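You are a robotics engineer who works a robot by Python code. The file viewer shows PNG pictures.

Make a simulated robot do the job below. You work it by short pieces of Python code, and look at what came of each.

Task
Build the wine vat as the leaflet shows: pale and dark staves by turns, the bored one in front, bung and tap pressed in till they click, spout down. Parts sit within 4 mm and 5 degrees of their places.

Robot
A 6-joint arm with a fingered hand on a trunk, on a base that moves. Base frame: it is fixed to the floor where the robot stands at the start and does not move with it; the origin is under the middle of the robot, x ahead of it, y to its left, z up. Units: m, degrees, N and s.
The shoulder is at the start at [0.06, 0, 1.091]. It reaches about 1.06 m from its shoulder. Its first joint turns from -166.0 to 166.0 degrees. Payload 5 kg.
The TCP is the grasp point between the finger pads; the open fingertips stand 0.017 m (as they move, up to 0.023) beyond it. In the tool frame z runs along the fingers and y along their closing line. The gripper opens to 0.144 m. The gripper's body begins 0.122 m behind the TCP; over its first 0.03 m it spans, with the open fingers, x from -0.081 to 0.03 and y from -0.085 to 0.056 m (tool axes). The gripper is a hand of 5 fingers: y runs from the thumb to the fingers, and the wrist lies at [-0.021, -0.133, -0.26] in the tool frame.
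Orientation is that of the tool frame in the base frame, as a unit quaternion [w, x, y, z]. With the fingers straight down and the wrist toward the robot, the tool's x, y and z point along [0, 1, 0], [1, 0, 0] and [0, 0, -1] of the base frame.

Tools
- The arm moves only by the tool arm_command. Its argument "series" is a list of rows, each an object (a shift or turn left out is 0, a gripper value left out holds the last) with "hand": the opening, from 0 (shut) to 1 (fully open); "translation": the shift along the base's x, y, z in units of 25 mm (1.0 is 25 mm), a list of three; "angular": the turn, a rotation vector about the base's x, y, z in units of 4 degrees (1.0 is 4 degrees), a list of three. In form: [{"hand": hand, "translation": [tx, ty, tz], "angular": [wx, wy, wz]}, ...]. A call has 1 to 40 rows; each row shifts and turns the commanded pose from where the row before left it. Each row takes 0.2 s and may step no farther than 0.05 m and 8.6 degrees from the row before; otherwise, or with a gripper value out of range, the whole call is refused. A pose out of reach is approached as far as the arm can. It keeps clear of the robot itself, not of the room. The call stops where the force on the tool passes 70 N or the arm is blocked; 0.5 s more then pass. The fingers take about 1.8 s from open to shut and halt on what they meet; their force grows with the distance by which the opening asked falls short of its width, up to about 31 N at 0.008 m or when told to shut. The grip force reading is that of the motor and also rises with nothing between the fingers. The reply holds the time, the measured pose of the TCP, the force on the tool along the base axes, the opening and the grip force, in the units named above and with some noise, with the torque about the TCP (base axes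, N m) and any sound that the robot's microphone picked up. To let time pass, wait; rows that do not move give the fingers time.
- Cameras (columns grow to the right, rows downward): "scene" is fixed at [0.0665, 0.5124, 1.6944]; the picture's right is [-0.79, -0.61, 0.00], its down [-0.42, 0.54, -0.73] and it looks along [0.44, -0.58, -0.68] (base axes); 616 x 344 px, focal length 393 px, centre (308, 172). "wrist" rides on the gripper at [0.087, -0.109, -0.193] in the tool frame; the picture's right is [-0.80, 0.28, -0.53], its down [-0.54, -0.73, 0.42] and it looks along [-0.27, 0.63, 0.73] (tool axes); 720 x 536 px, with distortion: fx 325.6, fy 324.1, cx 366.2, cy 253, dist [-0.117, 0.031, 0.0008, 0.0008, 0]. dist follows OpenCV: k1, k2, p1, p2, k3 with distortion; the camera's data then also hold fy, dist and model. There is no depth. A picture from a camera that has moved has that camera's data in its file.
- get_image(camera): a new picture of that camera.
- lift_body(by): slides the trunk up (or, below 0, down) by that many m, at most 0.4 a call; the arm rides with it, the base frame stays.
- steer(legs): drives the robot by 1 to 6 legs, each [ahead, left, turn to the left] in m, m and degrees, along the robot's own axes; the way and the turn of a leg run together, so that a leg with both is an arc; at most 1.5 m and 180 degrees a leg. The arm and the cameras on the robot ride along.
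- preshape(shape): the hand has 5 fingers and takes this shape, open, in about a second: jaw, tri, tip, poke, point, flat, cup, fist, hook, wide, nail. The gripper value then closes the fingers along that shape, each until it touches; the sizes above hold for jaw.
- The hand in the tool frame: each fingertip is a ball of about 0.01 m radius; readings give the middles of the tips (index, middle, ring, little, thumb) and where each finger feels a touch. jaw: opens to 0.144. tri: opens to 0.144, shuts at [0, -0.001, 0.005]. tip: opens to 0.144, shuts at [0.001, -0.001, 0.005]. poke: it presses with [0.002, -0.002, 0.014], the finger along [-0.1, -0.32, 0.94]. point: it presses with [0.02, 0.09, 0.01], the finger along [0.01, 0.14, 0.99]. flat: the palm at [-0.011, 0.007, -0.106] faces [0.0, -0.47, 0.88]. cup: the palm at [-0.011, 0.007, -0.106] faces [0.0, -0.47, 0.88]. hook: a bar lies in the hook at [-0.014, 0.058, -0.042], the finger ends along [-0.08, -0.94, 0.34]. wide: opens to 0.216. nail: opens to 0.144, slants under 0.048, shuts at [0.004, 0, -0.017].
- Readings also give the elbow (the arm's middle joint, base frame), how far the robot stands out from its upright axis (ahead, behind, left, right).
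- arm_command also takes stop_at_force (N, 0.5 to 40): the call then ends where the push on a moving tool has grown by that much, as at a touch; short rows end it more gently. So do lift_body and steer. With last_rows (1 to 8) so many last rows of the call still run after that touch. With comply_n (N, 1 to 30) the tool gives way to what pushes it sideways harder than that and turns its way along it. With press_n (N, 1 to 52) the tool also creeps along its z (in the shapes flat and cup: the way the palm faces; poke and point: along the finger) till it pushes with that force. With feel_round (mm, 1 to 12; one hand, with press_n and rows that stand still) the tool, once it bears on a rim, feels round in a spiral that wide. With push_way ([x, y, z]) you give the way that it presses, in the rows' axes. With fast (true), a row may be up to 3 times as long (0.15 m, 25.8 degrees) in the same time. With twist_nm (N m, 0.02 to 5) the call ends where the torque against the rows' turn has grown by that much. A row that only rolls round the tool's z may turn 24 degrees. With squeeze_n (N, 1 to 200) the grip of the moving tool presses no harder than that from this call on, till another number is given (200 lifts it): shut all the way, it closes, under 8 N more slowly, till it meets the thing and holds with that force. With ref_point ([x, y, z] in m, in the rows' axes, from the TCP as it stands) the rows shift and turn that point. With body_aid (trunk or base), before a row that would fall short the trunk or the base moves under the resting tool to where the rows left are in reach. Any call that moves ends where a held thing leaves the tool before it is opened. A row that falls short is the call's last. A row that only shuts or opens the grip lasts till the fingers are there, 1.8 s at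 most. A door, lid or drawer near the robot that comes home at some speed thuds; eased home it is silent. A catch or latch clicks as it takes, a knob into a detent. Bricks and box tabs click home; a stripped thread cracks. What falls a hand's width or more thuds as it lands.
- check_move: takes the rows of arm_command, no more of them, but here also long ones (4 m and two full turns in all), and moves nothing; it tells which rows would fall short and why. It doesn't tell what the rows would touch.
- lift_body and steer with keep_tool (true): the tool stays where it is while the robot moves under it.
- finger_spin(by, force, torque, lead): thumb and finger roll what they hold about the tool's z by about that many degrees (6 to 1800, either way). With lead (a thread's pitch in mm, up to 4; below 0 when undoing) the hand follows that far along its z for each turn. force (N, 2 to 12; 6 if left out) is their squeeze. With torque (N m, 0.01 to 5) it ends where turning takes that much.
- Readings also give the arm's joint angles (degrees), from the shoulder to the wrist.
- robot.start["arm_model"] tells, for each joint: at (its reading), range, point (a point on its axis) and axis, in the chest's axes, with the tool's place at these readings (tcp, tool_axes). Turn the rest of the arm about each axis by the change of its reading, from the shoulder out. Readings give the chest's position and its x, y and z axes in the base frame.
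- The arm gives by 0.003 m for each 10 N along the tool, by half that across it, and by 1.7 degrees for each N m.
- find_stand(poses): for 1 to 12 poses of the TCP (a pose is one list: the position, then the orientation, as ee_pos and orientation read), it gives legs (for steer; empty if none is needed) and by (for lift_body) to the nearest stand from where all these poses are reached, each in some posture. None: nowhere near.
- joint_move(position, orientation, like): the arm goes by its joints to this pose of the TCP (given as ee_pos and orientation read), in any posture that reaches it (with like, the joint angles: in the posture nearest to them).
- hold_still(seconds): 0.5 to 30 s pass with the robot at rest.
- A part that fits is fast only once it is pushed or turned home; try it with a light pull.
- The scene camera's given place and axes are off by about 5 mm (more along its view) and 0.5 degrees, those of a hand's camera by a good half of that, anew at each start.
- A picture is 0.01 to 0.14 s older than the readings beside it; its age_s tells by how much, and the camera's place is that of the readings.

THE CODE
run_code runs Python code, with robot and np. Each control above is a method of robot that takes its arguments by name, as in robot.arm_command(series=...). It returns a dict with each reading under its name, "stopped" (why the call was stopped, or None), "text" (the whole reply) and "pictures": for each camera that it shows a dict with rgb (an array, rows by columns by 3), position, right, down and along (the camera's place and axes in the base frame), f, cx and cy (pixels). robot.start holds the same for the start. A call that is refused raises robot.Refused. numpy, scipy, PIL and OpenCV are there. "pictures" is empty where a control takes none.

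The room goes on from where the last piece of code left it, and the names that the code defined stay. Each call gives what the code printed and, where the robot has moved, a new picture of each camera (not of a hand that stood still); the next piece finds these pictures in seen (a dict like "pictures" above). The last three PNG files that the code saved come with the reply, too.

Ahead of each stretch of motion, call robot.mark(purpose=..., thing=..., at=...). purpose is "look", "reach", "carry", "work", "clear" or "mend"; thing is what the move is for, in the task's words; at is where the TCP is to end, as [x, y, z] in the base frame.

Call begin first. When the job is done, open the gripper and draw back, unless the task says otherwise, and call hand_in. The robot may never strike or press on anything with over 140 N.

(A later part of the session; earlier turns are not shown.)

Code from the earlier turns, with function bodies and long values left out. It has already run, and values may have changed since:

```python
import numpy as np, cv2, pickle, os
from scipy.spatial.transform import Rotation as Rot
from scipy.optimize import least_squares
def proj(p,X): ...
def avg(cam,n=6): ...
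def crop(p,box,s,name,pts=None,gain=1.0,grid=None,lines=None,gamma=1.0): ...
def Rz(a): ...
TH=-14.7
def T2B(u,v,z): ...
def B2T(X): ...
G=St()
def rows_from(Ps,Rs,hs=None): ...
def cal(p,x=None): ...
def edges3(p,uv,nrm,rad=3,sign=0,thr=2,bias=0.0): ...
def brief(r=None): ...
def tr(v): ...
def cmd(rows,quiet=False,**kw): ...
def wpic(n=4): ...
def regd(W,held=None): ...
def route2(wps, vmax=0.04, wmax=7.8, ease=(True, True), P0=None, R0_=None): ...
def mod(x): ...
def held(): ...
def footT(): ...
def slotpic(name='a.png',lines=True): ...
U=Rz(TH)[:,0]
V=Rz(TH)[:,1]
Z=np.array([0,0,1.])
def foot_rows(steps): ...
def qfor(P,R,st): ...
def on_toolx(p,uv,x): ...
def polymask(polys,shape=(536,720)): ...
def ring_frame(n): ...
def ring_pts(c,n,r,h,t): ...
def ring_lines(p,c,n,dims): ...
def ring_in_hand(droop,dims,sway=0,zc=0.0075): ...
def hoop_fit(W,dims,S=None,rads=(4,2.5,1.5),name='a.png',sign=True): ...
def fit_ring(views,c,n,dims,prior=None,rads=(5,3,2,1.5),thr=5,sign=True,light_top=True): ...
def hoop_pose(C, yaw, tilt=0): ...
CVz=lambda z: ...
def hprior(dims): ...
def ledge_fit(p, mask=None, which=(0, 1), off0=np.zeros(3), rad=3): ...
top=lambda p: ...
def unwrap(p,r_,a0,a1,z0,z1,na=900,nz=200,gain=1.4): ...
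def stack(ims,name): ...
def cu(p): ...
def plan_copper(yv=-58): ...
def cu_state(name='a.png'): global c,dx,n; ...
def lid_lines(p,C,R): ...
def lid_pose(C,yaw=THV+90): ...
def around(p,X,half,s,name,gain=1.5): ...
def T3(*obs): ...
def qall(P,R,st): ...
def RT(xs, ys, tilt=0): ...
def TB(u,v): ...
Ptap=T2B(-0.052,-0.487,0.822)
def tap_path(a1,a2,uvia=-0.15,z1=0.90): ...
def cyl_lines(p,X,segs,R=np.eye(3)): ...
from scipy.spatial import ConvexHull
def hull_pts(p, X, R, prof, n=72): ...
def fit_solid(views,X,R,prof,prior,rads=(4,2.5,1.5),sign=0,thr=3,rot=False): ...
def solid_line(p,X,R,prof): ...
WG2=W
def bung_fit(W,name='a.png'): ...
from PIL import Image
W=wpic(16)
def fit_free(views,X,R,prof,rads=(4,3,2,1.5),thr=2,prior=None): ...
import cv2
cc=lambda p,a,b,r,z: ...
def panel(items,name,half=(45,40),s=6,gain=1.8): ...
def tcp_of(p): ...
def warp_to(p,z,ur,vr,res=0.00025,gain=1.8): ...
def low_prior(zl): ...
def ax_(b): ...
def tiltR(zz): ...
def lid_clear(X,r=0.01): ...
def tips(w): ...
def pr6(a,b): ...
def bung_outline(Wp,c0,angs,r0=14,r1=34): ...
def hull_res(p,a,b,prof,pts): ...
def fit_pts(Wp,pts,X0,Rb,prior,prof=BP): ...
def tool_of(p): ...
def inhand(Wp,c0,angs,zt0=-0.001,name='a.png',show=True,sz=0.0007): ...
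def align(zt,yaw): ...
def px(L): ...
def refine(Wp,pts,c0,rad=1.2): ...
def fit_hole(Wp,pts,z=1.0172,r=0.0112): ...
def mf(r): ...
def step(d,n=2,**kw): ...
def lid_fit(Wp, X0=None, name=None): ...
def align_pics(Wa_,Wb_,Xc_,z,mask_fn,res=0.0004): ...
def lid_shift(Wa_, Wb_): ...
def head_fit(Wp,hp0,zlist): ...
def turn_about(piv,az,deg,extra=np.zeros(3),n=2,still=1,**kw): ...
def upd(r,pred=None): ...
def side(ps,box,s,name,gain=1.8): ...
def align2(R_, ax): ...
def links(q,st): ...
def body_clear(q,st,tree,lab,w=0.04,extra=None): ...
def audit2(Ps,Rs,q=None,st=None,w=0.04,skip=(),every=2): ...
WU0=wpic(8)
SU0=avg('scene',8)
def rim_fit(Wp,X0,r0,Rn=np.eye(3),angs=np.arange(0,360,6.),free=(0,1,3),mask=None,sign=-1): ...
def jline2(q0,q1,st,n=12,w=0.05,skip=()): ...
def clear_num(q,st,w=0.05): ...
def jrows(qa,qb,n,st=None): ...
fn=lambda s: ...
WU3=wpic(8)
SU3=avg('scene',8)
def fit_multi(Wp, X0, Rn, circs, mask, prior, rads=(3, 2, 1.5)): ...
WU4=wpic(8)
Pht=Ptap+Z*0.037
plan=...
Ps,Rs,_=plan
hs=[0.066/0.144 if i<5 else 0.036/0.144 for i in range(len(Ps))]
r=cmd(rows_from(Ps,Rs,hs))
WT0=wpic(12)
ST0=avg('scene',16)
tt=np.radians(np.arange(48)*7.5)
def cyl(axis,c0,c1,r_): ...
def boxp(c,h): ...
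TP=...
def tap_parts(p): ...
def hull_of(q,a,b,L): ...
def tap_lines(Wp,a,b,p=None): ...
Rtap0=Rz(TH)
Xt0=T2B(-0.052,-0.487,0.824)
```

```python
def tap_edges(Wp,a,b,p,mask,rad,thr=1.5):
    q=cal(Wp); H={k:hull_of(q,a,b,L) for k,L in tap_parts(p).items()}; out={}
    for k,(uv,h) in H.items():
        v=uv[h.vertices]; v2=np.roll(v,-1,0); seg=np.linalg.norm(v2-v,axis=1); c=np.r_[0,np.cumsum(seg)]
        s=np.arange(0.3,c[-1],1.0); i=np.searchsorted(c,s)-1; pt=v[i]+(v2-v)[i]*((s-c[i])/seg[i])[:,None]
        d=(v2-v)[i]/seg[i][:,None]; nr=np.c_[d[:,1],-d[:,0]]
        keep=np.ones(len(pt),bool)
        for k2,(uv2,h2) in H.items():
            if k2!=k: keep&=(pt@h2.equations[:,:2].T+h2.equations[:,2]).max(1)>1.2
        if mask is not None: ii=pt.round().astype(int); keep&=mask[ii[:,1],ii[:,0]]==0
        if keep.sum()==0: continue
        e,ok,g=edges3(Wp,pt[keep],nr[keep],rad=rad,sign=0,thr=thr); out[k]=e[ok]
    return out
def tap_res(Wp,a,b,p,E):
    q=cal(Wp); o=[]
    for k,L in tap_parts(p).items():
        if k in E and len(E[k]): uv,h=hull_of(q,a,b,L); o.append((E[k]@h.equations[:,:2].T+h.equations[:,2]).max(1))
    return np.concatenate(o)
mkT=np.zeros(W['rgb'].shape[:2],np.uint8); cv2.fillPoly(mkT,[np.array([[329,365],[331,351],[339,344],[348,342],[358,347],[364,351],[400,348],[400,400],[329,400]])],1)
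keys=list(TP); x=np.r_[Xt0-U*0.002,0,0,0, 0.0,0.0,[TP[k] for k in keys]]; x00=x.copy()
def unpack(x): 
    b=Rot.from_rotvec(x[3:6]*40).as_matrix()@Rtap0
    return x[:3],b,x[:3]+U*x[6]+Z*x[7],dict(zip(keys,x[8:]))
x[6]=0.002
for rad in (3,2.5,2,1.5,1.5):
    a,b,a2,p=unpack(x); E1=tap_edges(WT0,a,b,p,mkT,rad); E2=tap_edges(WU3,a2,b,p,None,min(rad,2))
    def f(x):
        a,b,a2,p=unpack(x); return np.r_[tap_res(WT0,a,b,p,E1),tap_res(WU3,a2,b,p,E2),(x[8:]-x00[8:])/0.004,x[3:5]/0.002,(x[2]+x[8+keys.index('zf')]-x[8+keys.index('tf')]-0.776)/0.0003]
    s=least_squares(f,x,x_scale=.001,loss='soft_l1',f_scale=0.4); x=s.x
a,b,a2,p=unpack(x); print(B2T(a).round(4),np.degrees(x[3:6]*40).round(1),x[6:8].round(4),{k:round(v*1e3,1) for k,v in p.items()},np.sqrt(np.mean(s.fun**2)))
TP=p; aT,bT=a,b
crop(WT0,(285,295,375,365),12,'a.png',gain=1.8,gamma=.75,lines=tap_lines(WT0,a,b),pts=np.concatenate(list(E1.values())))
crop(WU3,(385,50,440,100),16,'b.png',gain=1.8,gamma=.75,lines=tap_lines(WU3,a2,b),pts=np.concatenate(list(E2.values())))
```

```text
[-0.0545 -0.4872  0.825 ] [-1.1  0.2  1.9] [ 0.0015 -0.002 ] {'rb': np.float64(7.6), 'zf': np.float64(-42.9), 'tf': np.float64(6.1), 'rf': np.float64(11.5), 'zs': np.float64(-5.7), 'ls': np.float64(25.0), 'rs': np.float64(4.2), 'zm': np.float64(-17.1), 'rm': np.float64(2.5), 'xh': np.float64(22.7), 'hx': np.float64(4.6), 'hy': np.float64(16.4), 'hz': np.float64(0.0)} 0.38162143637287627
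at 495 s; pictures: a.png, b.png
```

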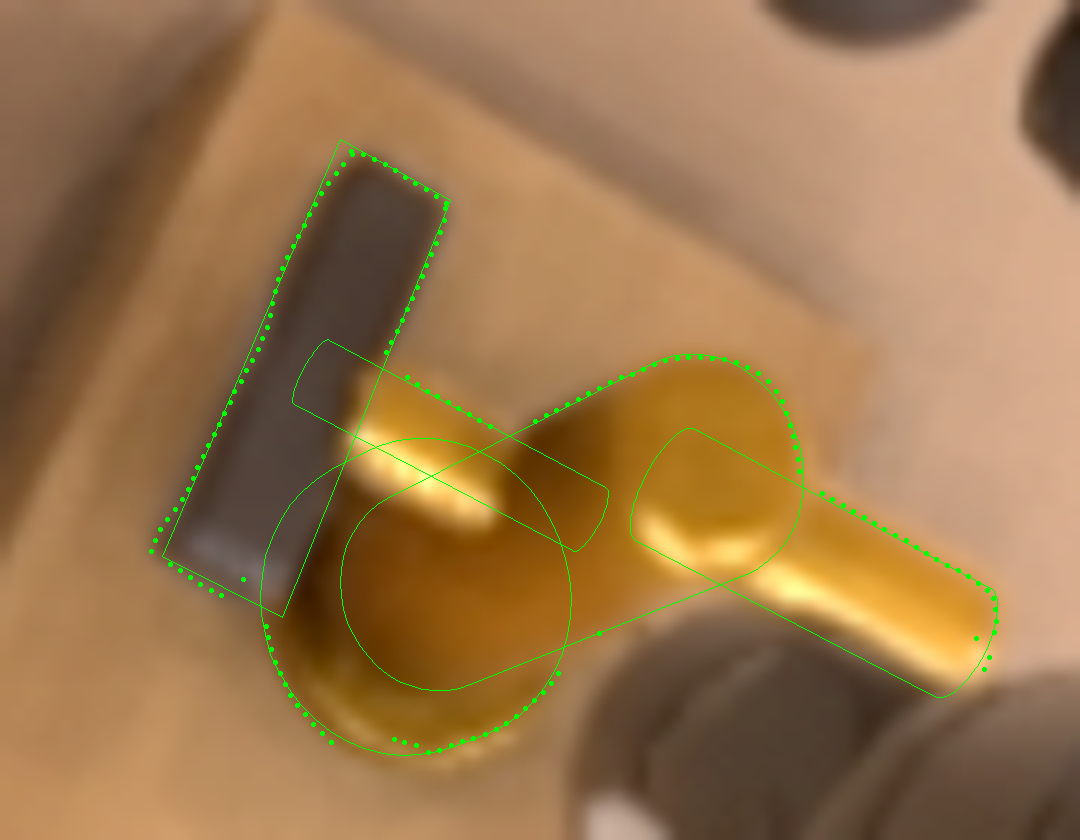

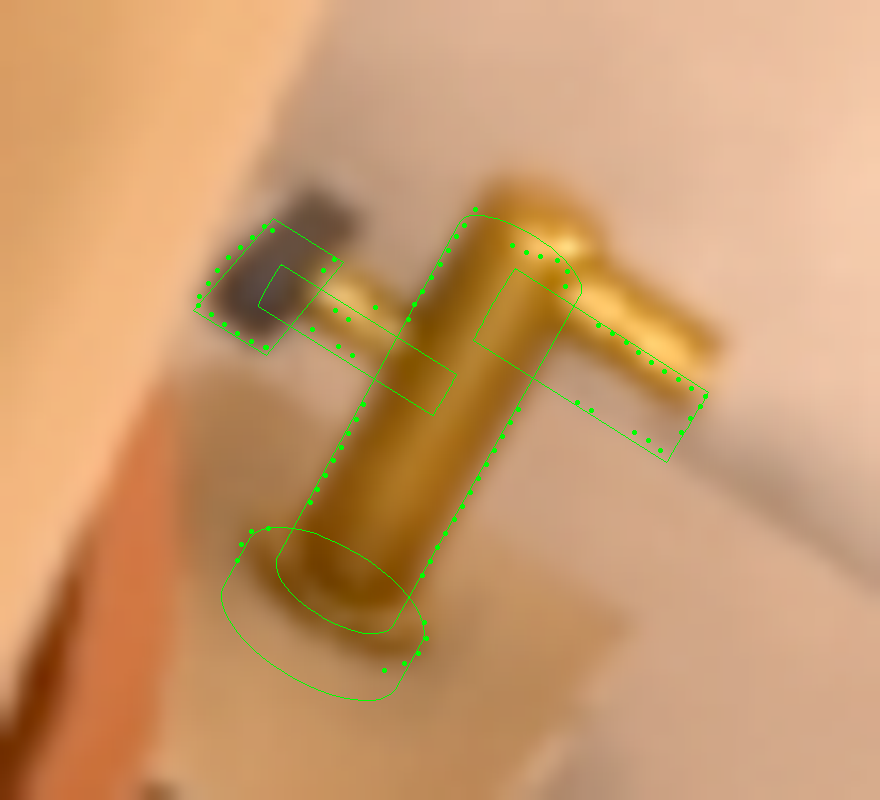

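```python
TP=dict(rb=0.0077,zf=-0.044,tf=0.003,rf=0.012,zs=-0.006,ls=0.025,rs=0.0045,zm=-0.019,rm=0.0035,xh=0.022,hx=0.003,hy=0.0155,hz=0.0035)
x=np.r_[T2B(-0.0545,-0.4872,0.824),0,0,0, 0.0015,0.0045,[TP[k] for k in keys]]; x00=x.copy()
for rad in (2,1.5,1.5,1.2):
    a,b,a2,p=unpack(x); E1=tap_edges(WT0,a,b,p,mkT,rad); E2=tap_edges(WU3,a2,b,p,None,min(rad,1.3),thr=2.5)
    def f(x):
        a,b,a2,p=unpack(x); return np.r_[tap_res(WT0,a,b,p,E1),tap_res(WU3,a2,b,p,E2),(x[8:]-x00[8:])/0.001,x[3:5]/0.0005,(x[2]+x[8+keys.index('zf')]-x[8+keys.index('tf')]-0.776)/0.0002]
    s=least_squares(f,x,x_scale=.001,loss='soft_l1',f_scale=0.4); x=s.x
a,b,a2,p=unpack(x); print(B2T(a).round(4),np.degrees(x[3:6]*40).round(1),x[6:8].round(4),{k:float(round(v*1e3,1)) for k,v in p.items()},np.sqrt(np.mean(s.fun**2)))
TP=p; aT,bT=a,b
crop(WT0,(285,295,375,365),12,'a.png',gain=1.8,gamma=.75,lines=tap_lines(WT0,a,b),pts=np.concatenate(list(E1.values())))
crop(WU3,(385,50,440,100),16,'b.png',gain=1.8,gamma=.75,lines=tap_lines(WU3,a2,b),pts=np.concatenate(list(E2.values())))
```

```text
[-0.0549 -0.4876  0.8242] [-0.9 -0.1  0.6] [0.0016 0.0037] {'rb': 7.7, 'zf': -44.2, 'tf': 4.0, 'rf': 11.7, 'zs': -5.6, 'ls': 24.9, 'rs': 4.7, 'zm': -19.4, 'rm': 3.1, 'xh': 22.3, 'hx': 3.7, 'hy': 15.5, 'hz': 3.0} 0.3146434538553095
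at 495 s; pictures: a.png, b.png
```

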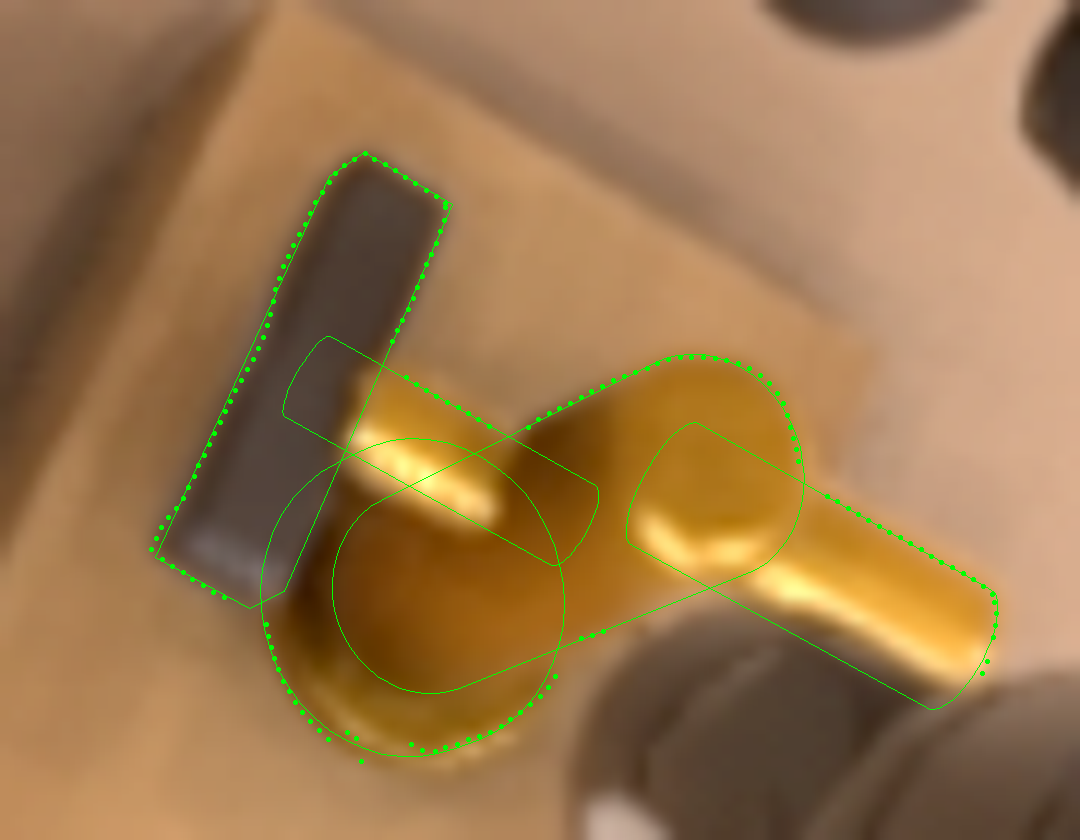

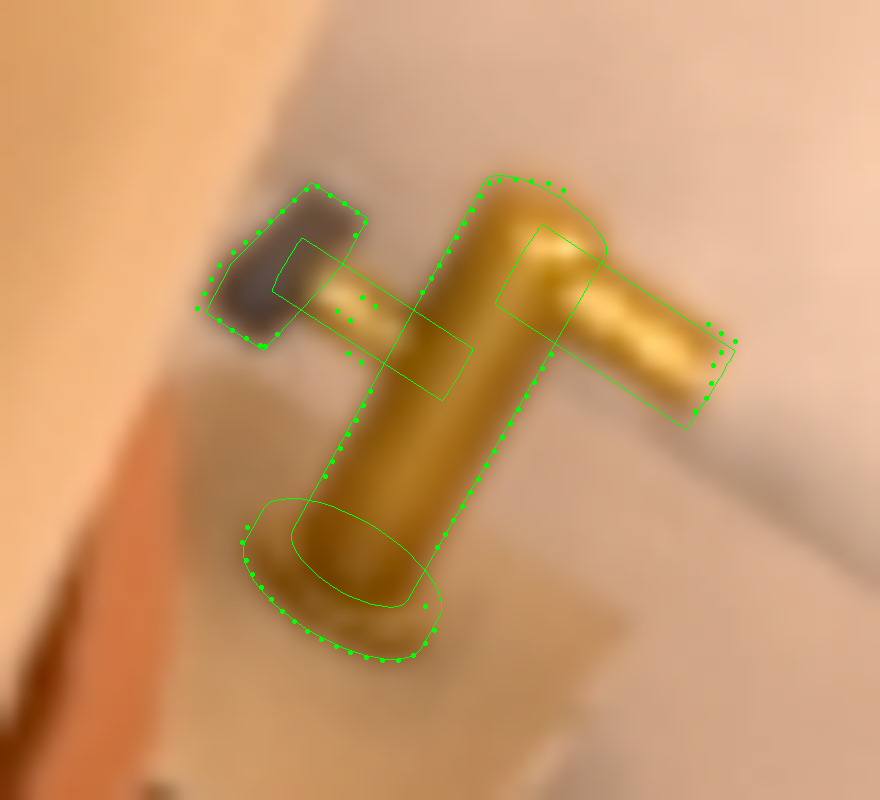

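```python
Rg=RT(0,-1)
Pg=aT-Z*0.030-Rg@np.array([0.0012,0.0,0.005]); print(B2T(Pg))
robot.mark(purpose='reach',thing='tap',at=[float(x) for x in Pg])
r=upd(robot.preshape(shape='tip'),(G.P,G.R)); assert not r['stopped']
Ps,Rs,_=route2([(Pg+Z*0.040,Rg),(Pg,Rg)],vmax=0.012)
# fingers narrow while the hand is still above the tap
rows=[{'hand':0.030/0.144,'translation':tr((Pg+Z*0.052-G.P)/3)}]*3
P_=Pg+Z*0.052
Ps,Rs,_=route2([(Pg,Rg)],vmax=0.009,P0=P_,R0_=G.R,ease=(False,True))
r=cmd(rows+rows_from(Ps,Rs)); assert not r['stopped']; print(r['fingertips'],r.get('touch'))
WT1=wpic(8)
ft=np.array(r['fingertips'])
crop(WT1,(295,275,415,375),9,'a.png',gain=2,gamma=.75,lines=tap_lines(WT1,aT,bT),pts=proj(cal(WT1),G.P+ft[[0,4]]@G.R.T))
```

```text
[-0.0561 -0.4876  0.7992]
t 498.7 stop None T [-0.0555 -0.4877  0.7993] F [-0.5, 0.3, -0.9]  M [0.0, 0.01, 0.01] w 0.0301 ff 0.0 q [34, 58, 0, 77, 141, -53, -56]
   err mm [ 0.6 -0.3  0.1] deg [0.   0.11 0.04] rows 10
[[0.001, 0.0198, 0.0052], [-0.0119, -0.0051, -0.0677], [-0.0349, -0.0091, -0.0802], [-0.0508, -0.0108, -0.0893], [0.0021, -0.024, 0.0048]] None
at 499 s; pictures: scene, wrist, a.png
```

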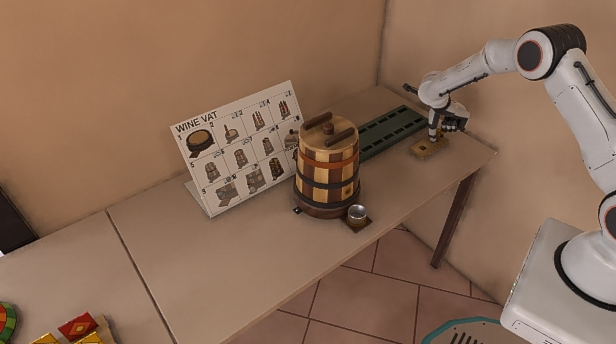

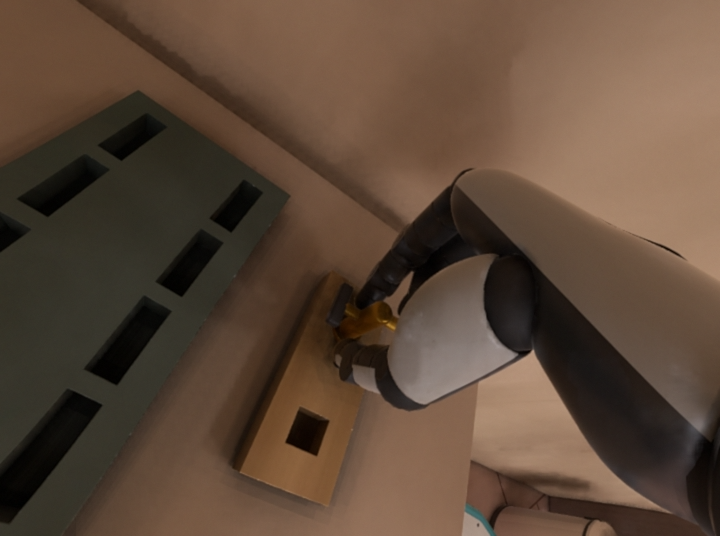

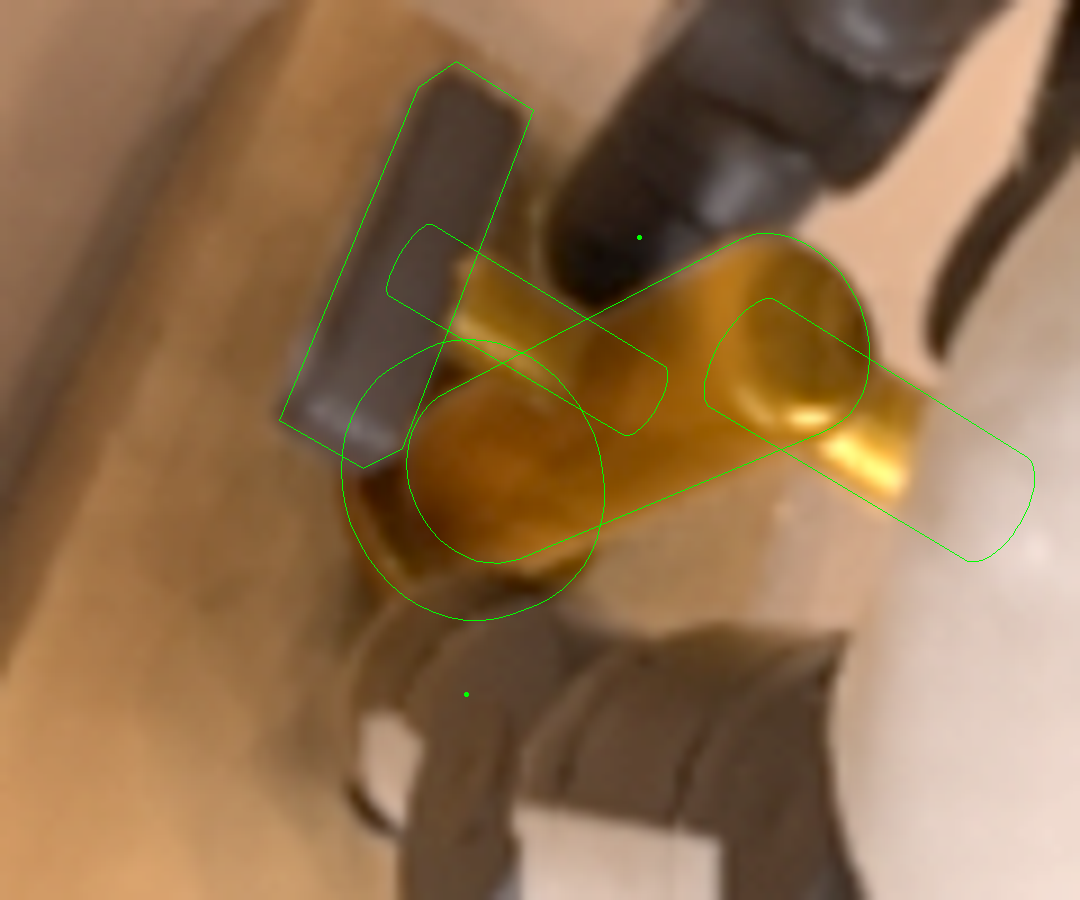

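```python
r=cmd([{'translation':tr(-U*0.0007-V*0.0015)},{'hand':0.0}],squeeze_n=200); assert not r['stopped']; print(r['fingertips'],r.get('touch'))
WT2=wpic(8)
def tap_fit(Wp,a,b,mask,prior=None,rads=(2.5,2,1.5,1.2),name='a.png',box=(295,275,415,375),p=None):
    p=p or TP; x=np.r_[a,0,0,0]; mk=lambda x:(x[:3],Rot.from_rotvec(x[3:]*40).as_matrix()@b)
    for rad in rads:
        E=tap_edges(Wp,*mk(x),p,mask,rad,thr=2)
        f=lambda x:np.r_[tap_res(Wp,*mk(x),p,E),prior(*mk(x)) if prior else [],x[3:]/0.01]
        s=least_squares(f,x,x_scale=.001,loss='soft_l1',f_scale=0.4); x=s.x
    a_,b_=mk(x)
    if name: crop(Wp,box,9,name,gain=2,gamma=.75,lines=tap_lines(Wp,a_,b_,p),pts=np.concatenate(list(E.values())))
    return a_,b_,np.sqrt(np.mean(s.fun**2)),sum(len(v) for v in E.values())
mkP=np.zeros(W['rgb'].shape[:2],np.uint8); cv2.fillPoly(mkP,[np.array([[332,365],[333,346],[340,335],[350,332],[362,336],[385,338],[392,322],[400,305],[430,280],[430,400],[329,400]])],1)
a2,b2,rms,n=tap_fit(WT2,aT,bT,mkP,prior=lambda a,b:np.r_[(a[2]-aT[2])/0.0005])
print(B2T(a2).round(4),np.degrees(Rot.from_matrix(b2@Rtap0.T).as_rotvec())@np.c_[U,V,Z],rms,n)
```

```text
t 500.6 stop None T [-0.0562 -0.4893  0.7987] F [0.1, -0.1, 0.8]  M [0.0, 0.04, 0.02] w 0.0108 ff 26.2 q [34, 58, 0, 77, 141, -53, -56]
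   err mm [ 0.  -0.  -0.6] deg [-0.01  0.04  0.01] rows 2
[[0.0061, 0.0109, 0.0049], [-0.012, -0.0048, -0.0744], [-0.0342, -0.011, -0.0849], [-0.0516, -0.011, -0.0943], [-0.0031, -0.0177, 0.0026]] [[0.0054, 0.0037, 0.0055], None, None, None, [0.0007, -0.011, 0.0029]]
[-0.0543 -0.4897  0.8242] [ 1.3324  0.5524 -4.5748] 0.5403893904429123 98
at 501 s; pictures: scene, wrist, a.png
```

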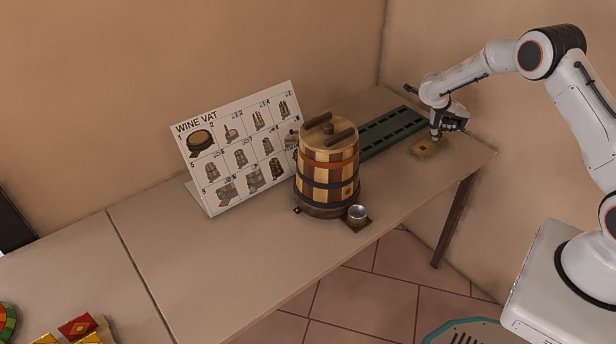

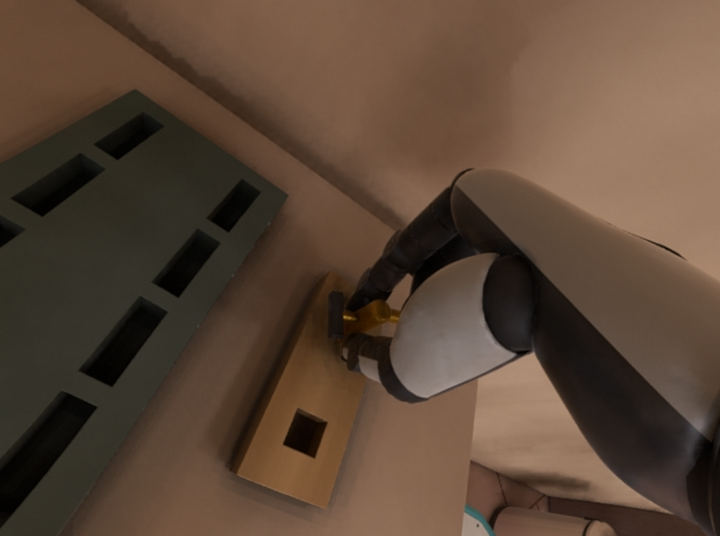

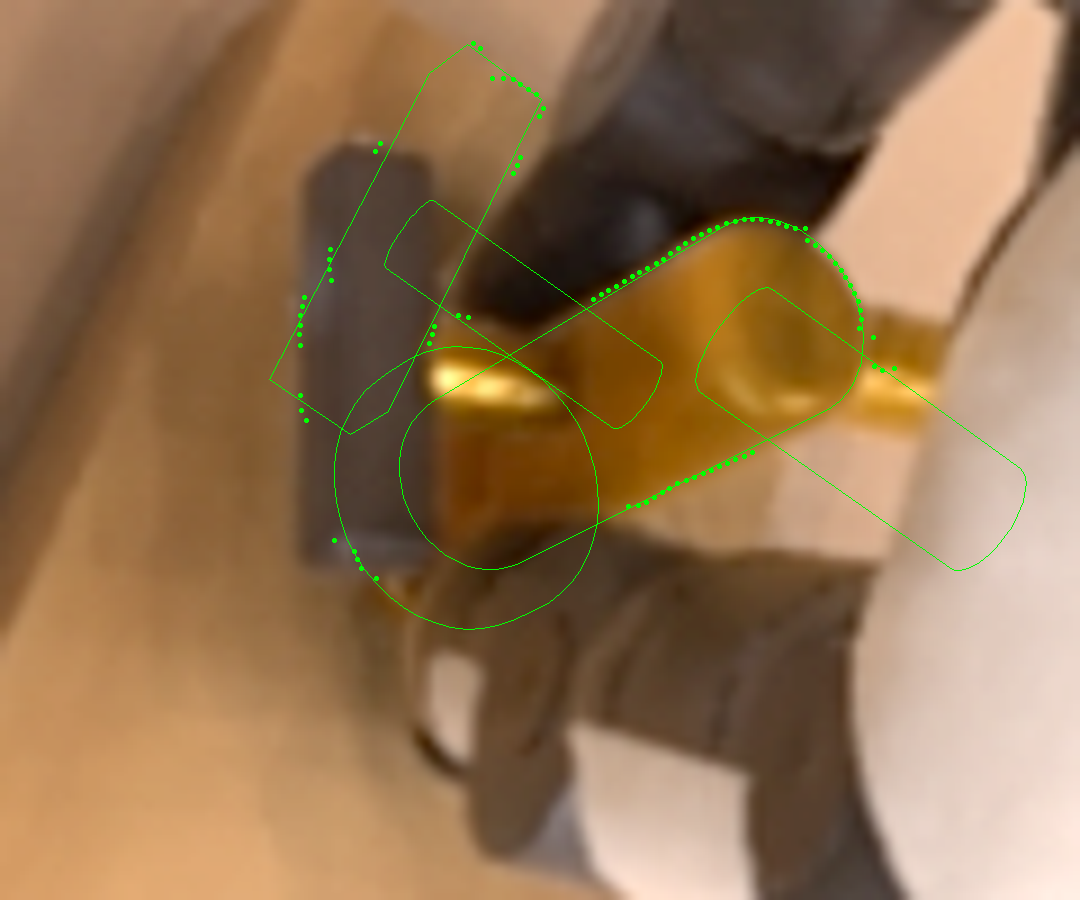

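```python
def rep(a,b): return B2T(a).round(4),(np.degrees(Rot.from_matrix(b@Rtap0.T).as_rotvec())@np.c_[U,V,Z]).round(1)
a2,b2,rms,n=tap_fit(WT2,aT,Rz(24)@bT,mkP,prior=lambda a,b:np.r_[(a[2]-aT[2])/0.0005],rads=(4,3,2,1.5,1.2)); print(rep(a2,b2),rms,n)
r=upd(robot.hold_still(seconds=1.0),(G.P,G.R)); brief(); print(r['fingertips'],r.get('touch'))
WT3=wpic(8)
a3,b3,rms,n=tap_fit(WT3,a2,b2,mkP,prior=lambda a,b:np.r_[(a[2]-aT[2])/0.0005],rads=(4,3,2,1.5,1.2),name='b.png'); print(rep(a3,b3),rms,n)
```

```text
(array([-0.0519, -0.4867,  0.8278]), array([ 1.3,  0.5, 21.6])) 0.7073375477197611 159
t 501.6 stop None T [-0.056  -0.4891  0.7985] F [-1.5, -0.1, -0.2] [-0.17, -0.06, 0.09] M [-0.01, 0.02, 0.04] w 0.01 ff 15.1 q [34, 58, 0, 77, 141, -53, -56]
[[0.002, 0.0122, 0.0058], [-0.0118, -0.004, -0.0833], [-0.0358, -0.0077, -0.0926], [-0.0523, -0.0076, -0.1004], [-0.0001, -0.0187, 0.0035]] [[0.0032, 0.0052, 0.0061], None, None, None, [0.0018, -0.0097, 0.0036]]
(array([-0.0521, -0.4879,  0.8264]), array([-1.6,  2.6,  7.4])) 0.5858832339675053 162
at 502 s; pictures: scene, wrist, a.png, b.png
```

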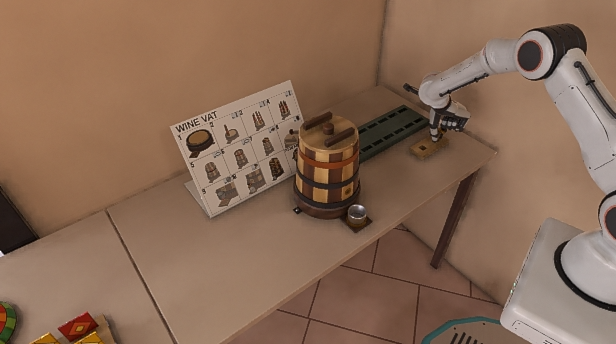

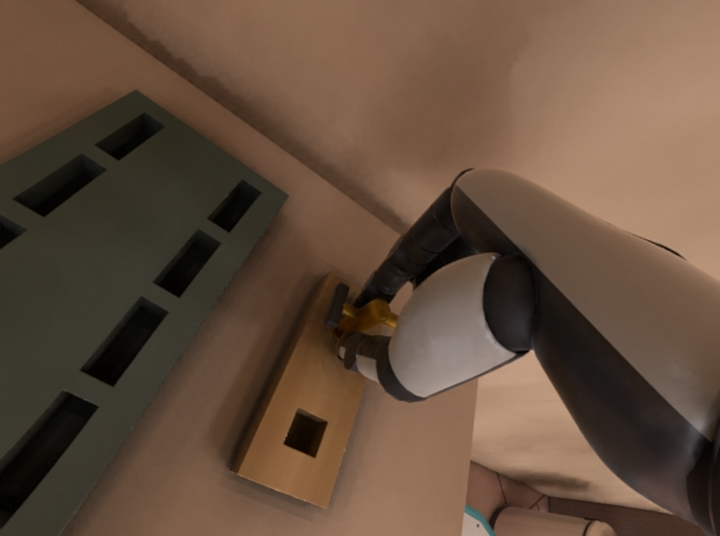

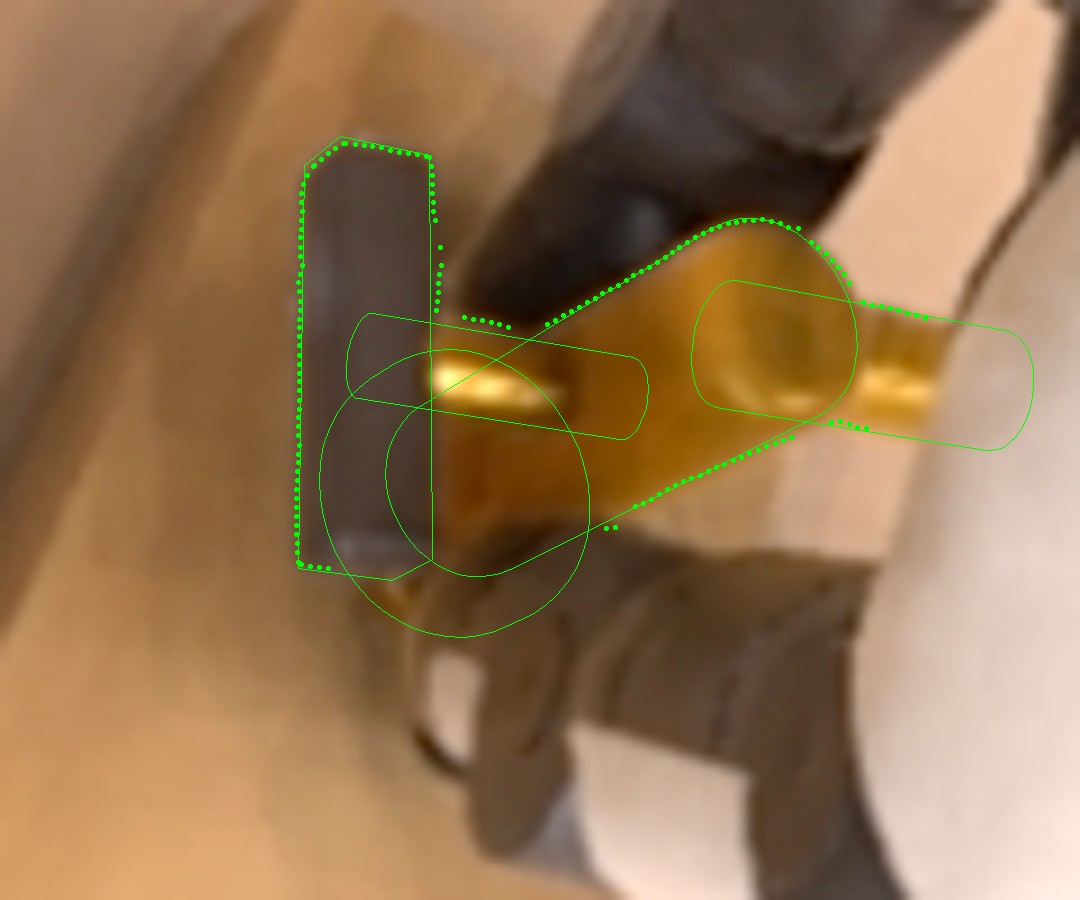

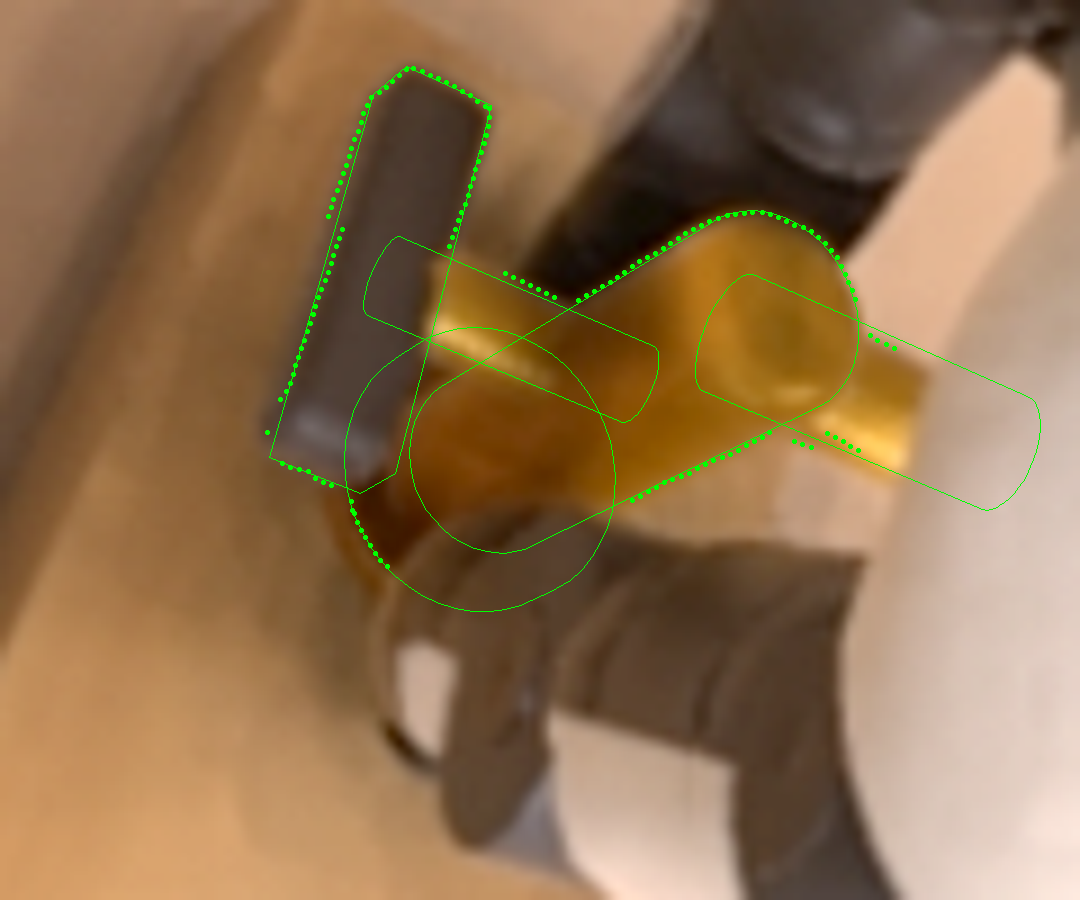

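```python
g=robot.get_image(camera='wrist'); print(g.keys(), g['text'][:300])
Xb0=T2B(-0.096,0.001,0.85)
def ring_u(X,r_,tilt=0): 
    t=np.radians(np.arange(0,361,10)); return X+np.outer(np.cos(t),V)*r_+np.outer(np.sin(t),Z*np.cos(tilt)+U*np.sin(tilt))*r_
WU3r=regd(WU3); WU4r=regd(WU4)
ims=[]
for p,h in ((WU3r,22),(WU4r,22),(ST0,11)):
    uv=proj(cal(p),Xb0[None])[0].round().astype(int)
    crop(p,(uv[0]-h,uv[1]-h,uv[0]+h,uv[1]+h),264/h,'tmp.png',gain=2,gamma=.75,lines=[proj(cal(p),ring_u(Xb0,0.0115,0.06))],grid=5 if h<15 else 10); ims.append(np.array(Image.open('tmp.png')))
Image.fromarray(np.concatenate(ims,1)).save('a.png')
```

```text
dict_keys(['stopped', 'text', 'taken', 'pictures']) taken
reg [-2.   0.4 -0.1] 0.2 30
reg [-2.6 -0.2 -0.7] 0.32 23
at 502 s; pictures: tmp.png, a.png
```

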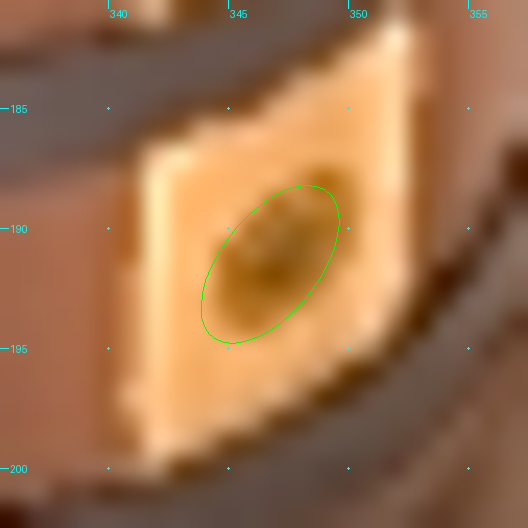

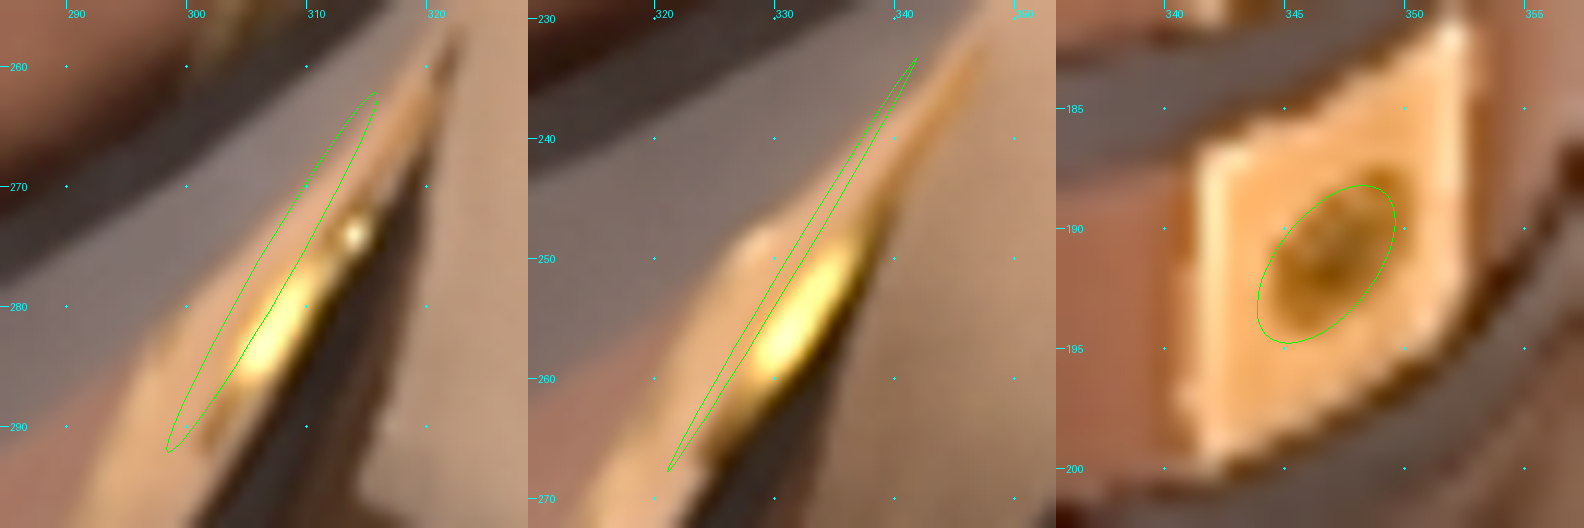

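```python
ST3=avg('scene',16)
def toolview(Sp,P_,R_,name,h=32,s=16):
    uv=proj(cal(Sp),(P_+R_@np.array([-0.03,0,-0.06]))[None])[0].round().astype(int)
    L=[proj(cal(Sp),P_+np.array([[x0,0,z_] for x0 in (0.02,-0.08)])@R_.T) for z_ in (0,-0.04,-0.06,-0.08,-0.10)]
    L+=[proj(cal(Sp),P_+np.array([[x0,0,z_] for z_ in (0,-0.10)])@R_.T) for x0 in (0,-0.04,-0.06,-0.08)]
    L+=[proj(cal(Sp),P_+np.array([[-0.06,y_,-0.06] for y_ in (0,0.04)])@R_.T)]
    crop(Sp,(uv[0]-h,uv[1]-h,uv[0]+h,uv[1]+h),s,name,gain=1.4,gamma=.75,lines=L)
    print(name,'view dir in tool',(R_.T@(P_-Sp['position'])/np.linalg.norm(P_-Sp['position'])).round(2))
toolview(ST3,G.P,G.R,'a.png',h=26,s=18)
toolview(SU3,*tcp_of(WU3),'b.png',h=36,s=13)
toolview(SU0,*tcp_of(WU0),'c.png',h=26,s=18)
```

```text
a.png view dir in tool [0.4  0.71 0.59]
b.png view dir in tool [0.27 0.54 0.8 ]
c.png view dir in tool [-0.36  0.78  0.51]
at 502 s; pictures: a.png, b.png, c.png
```

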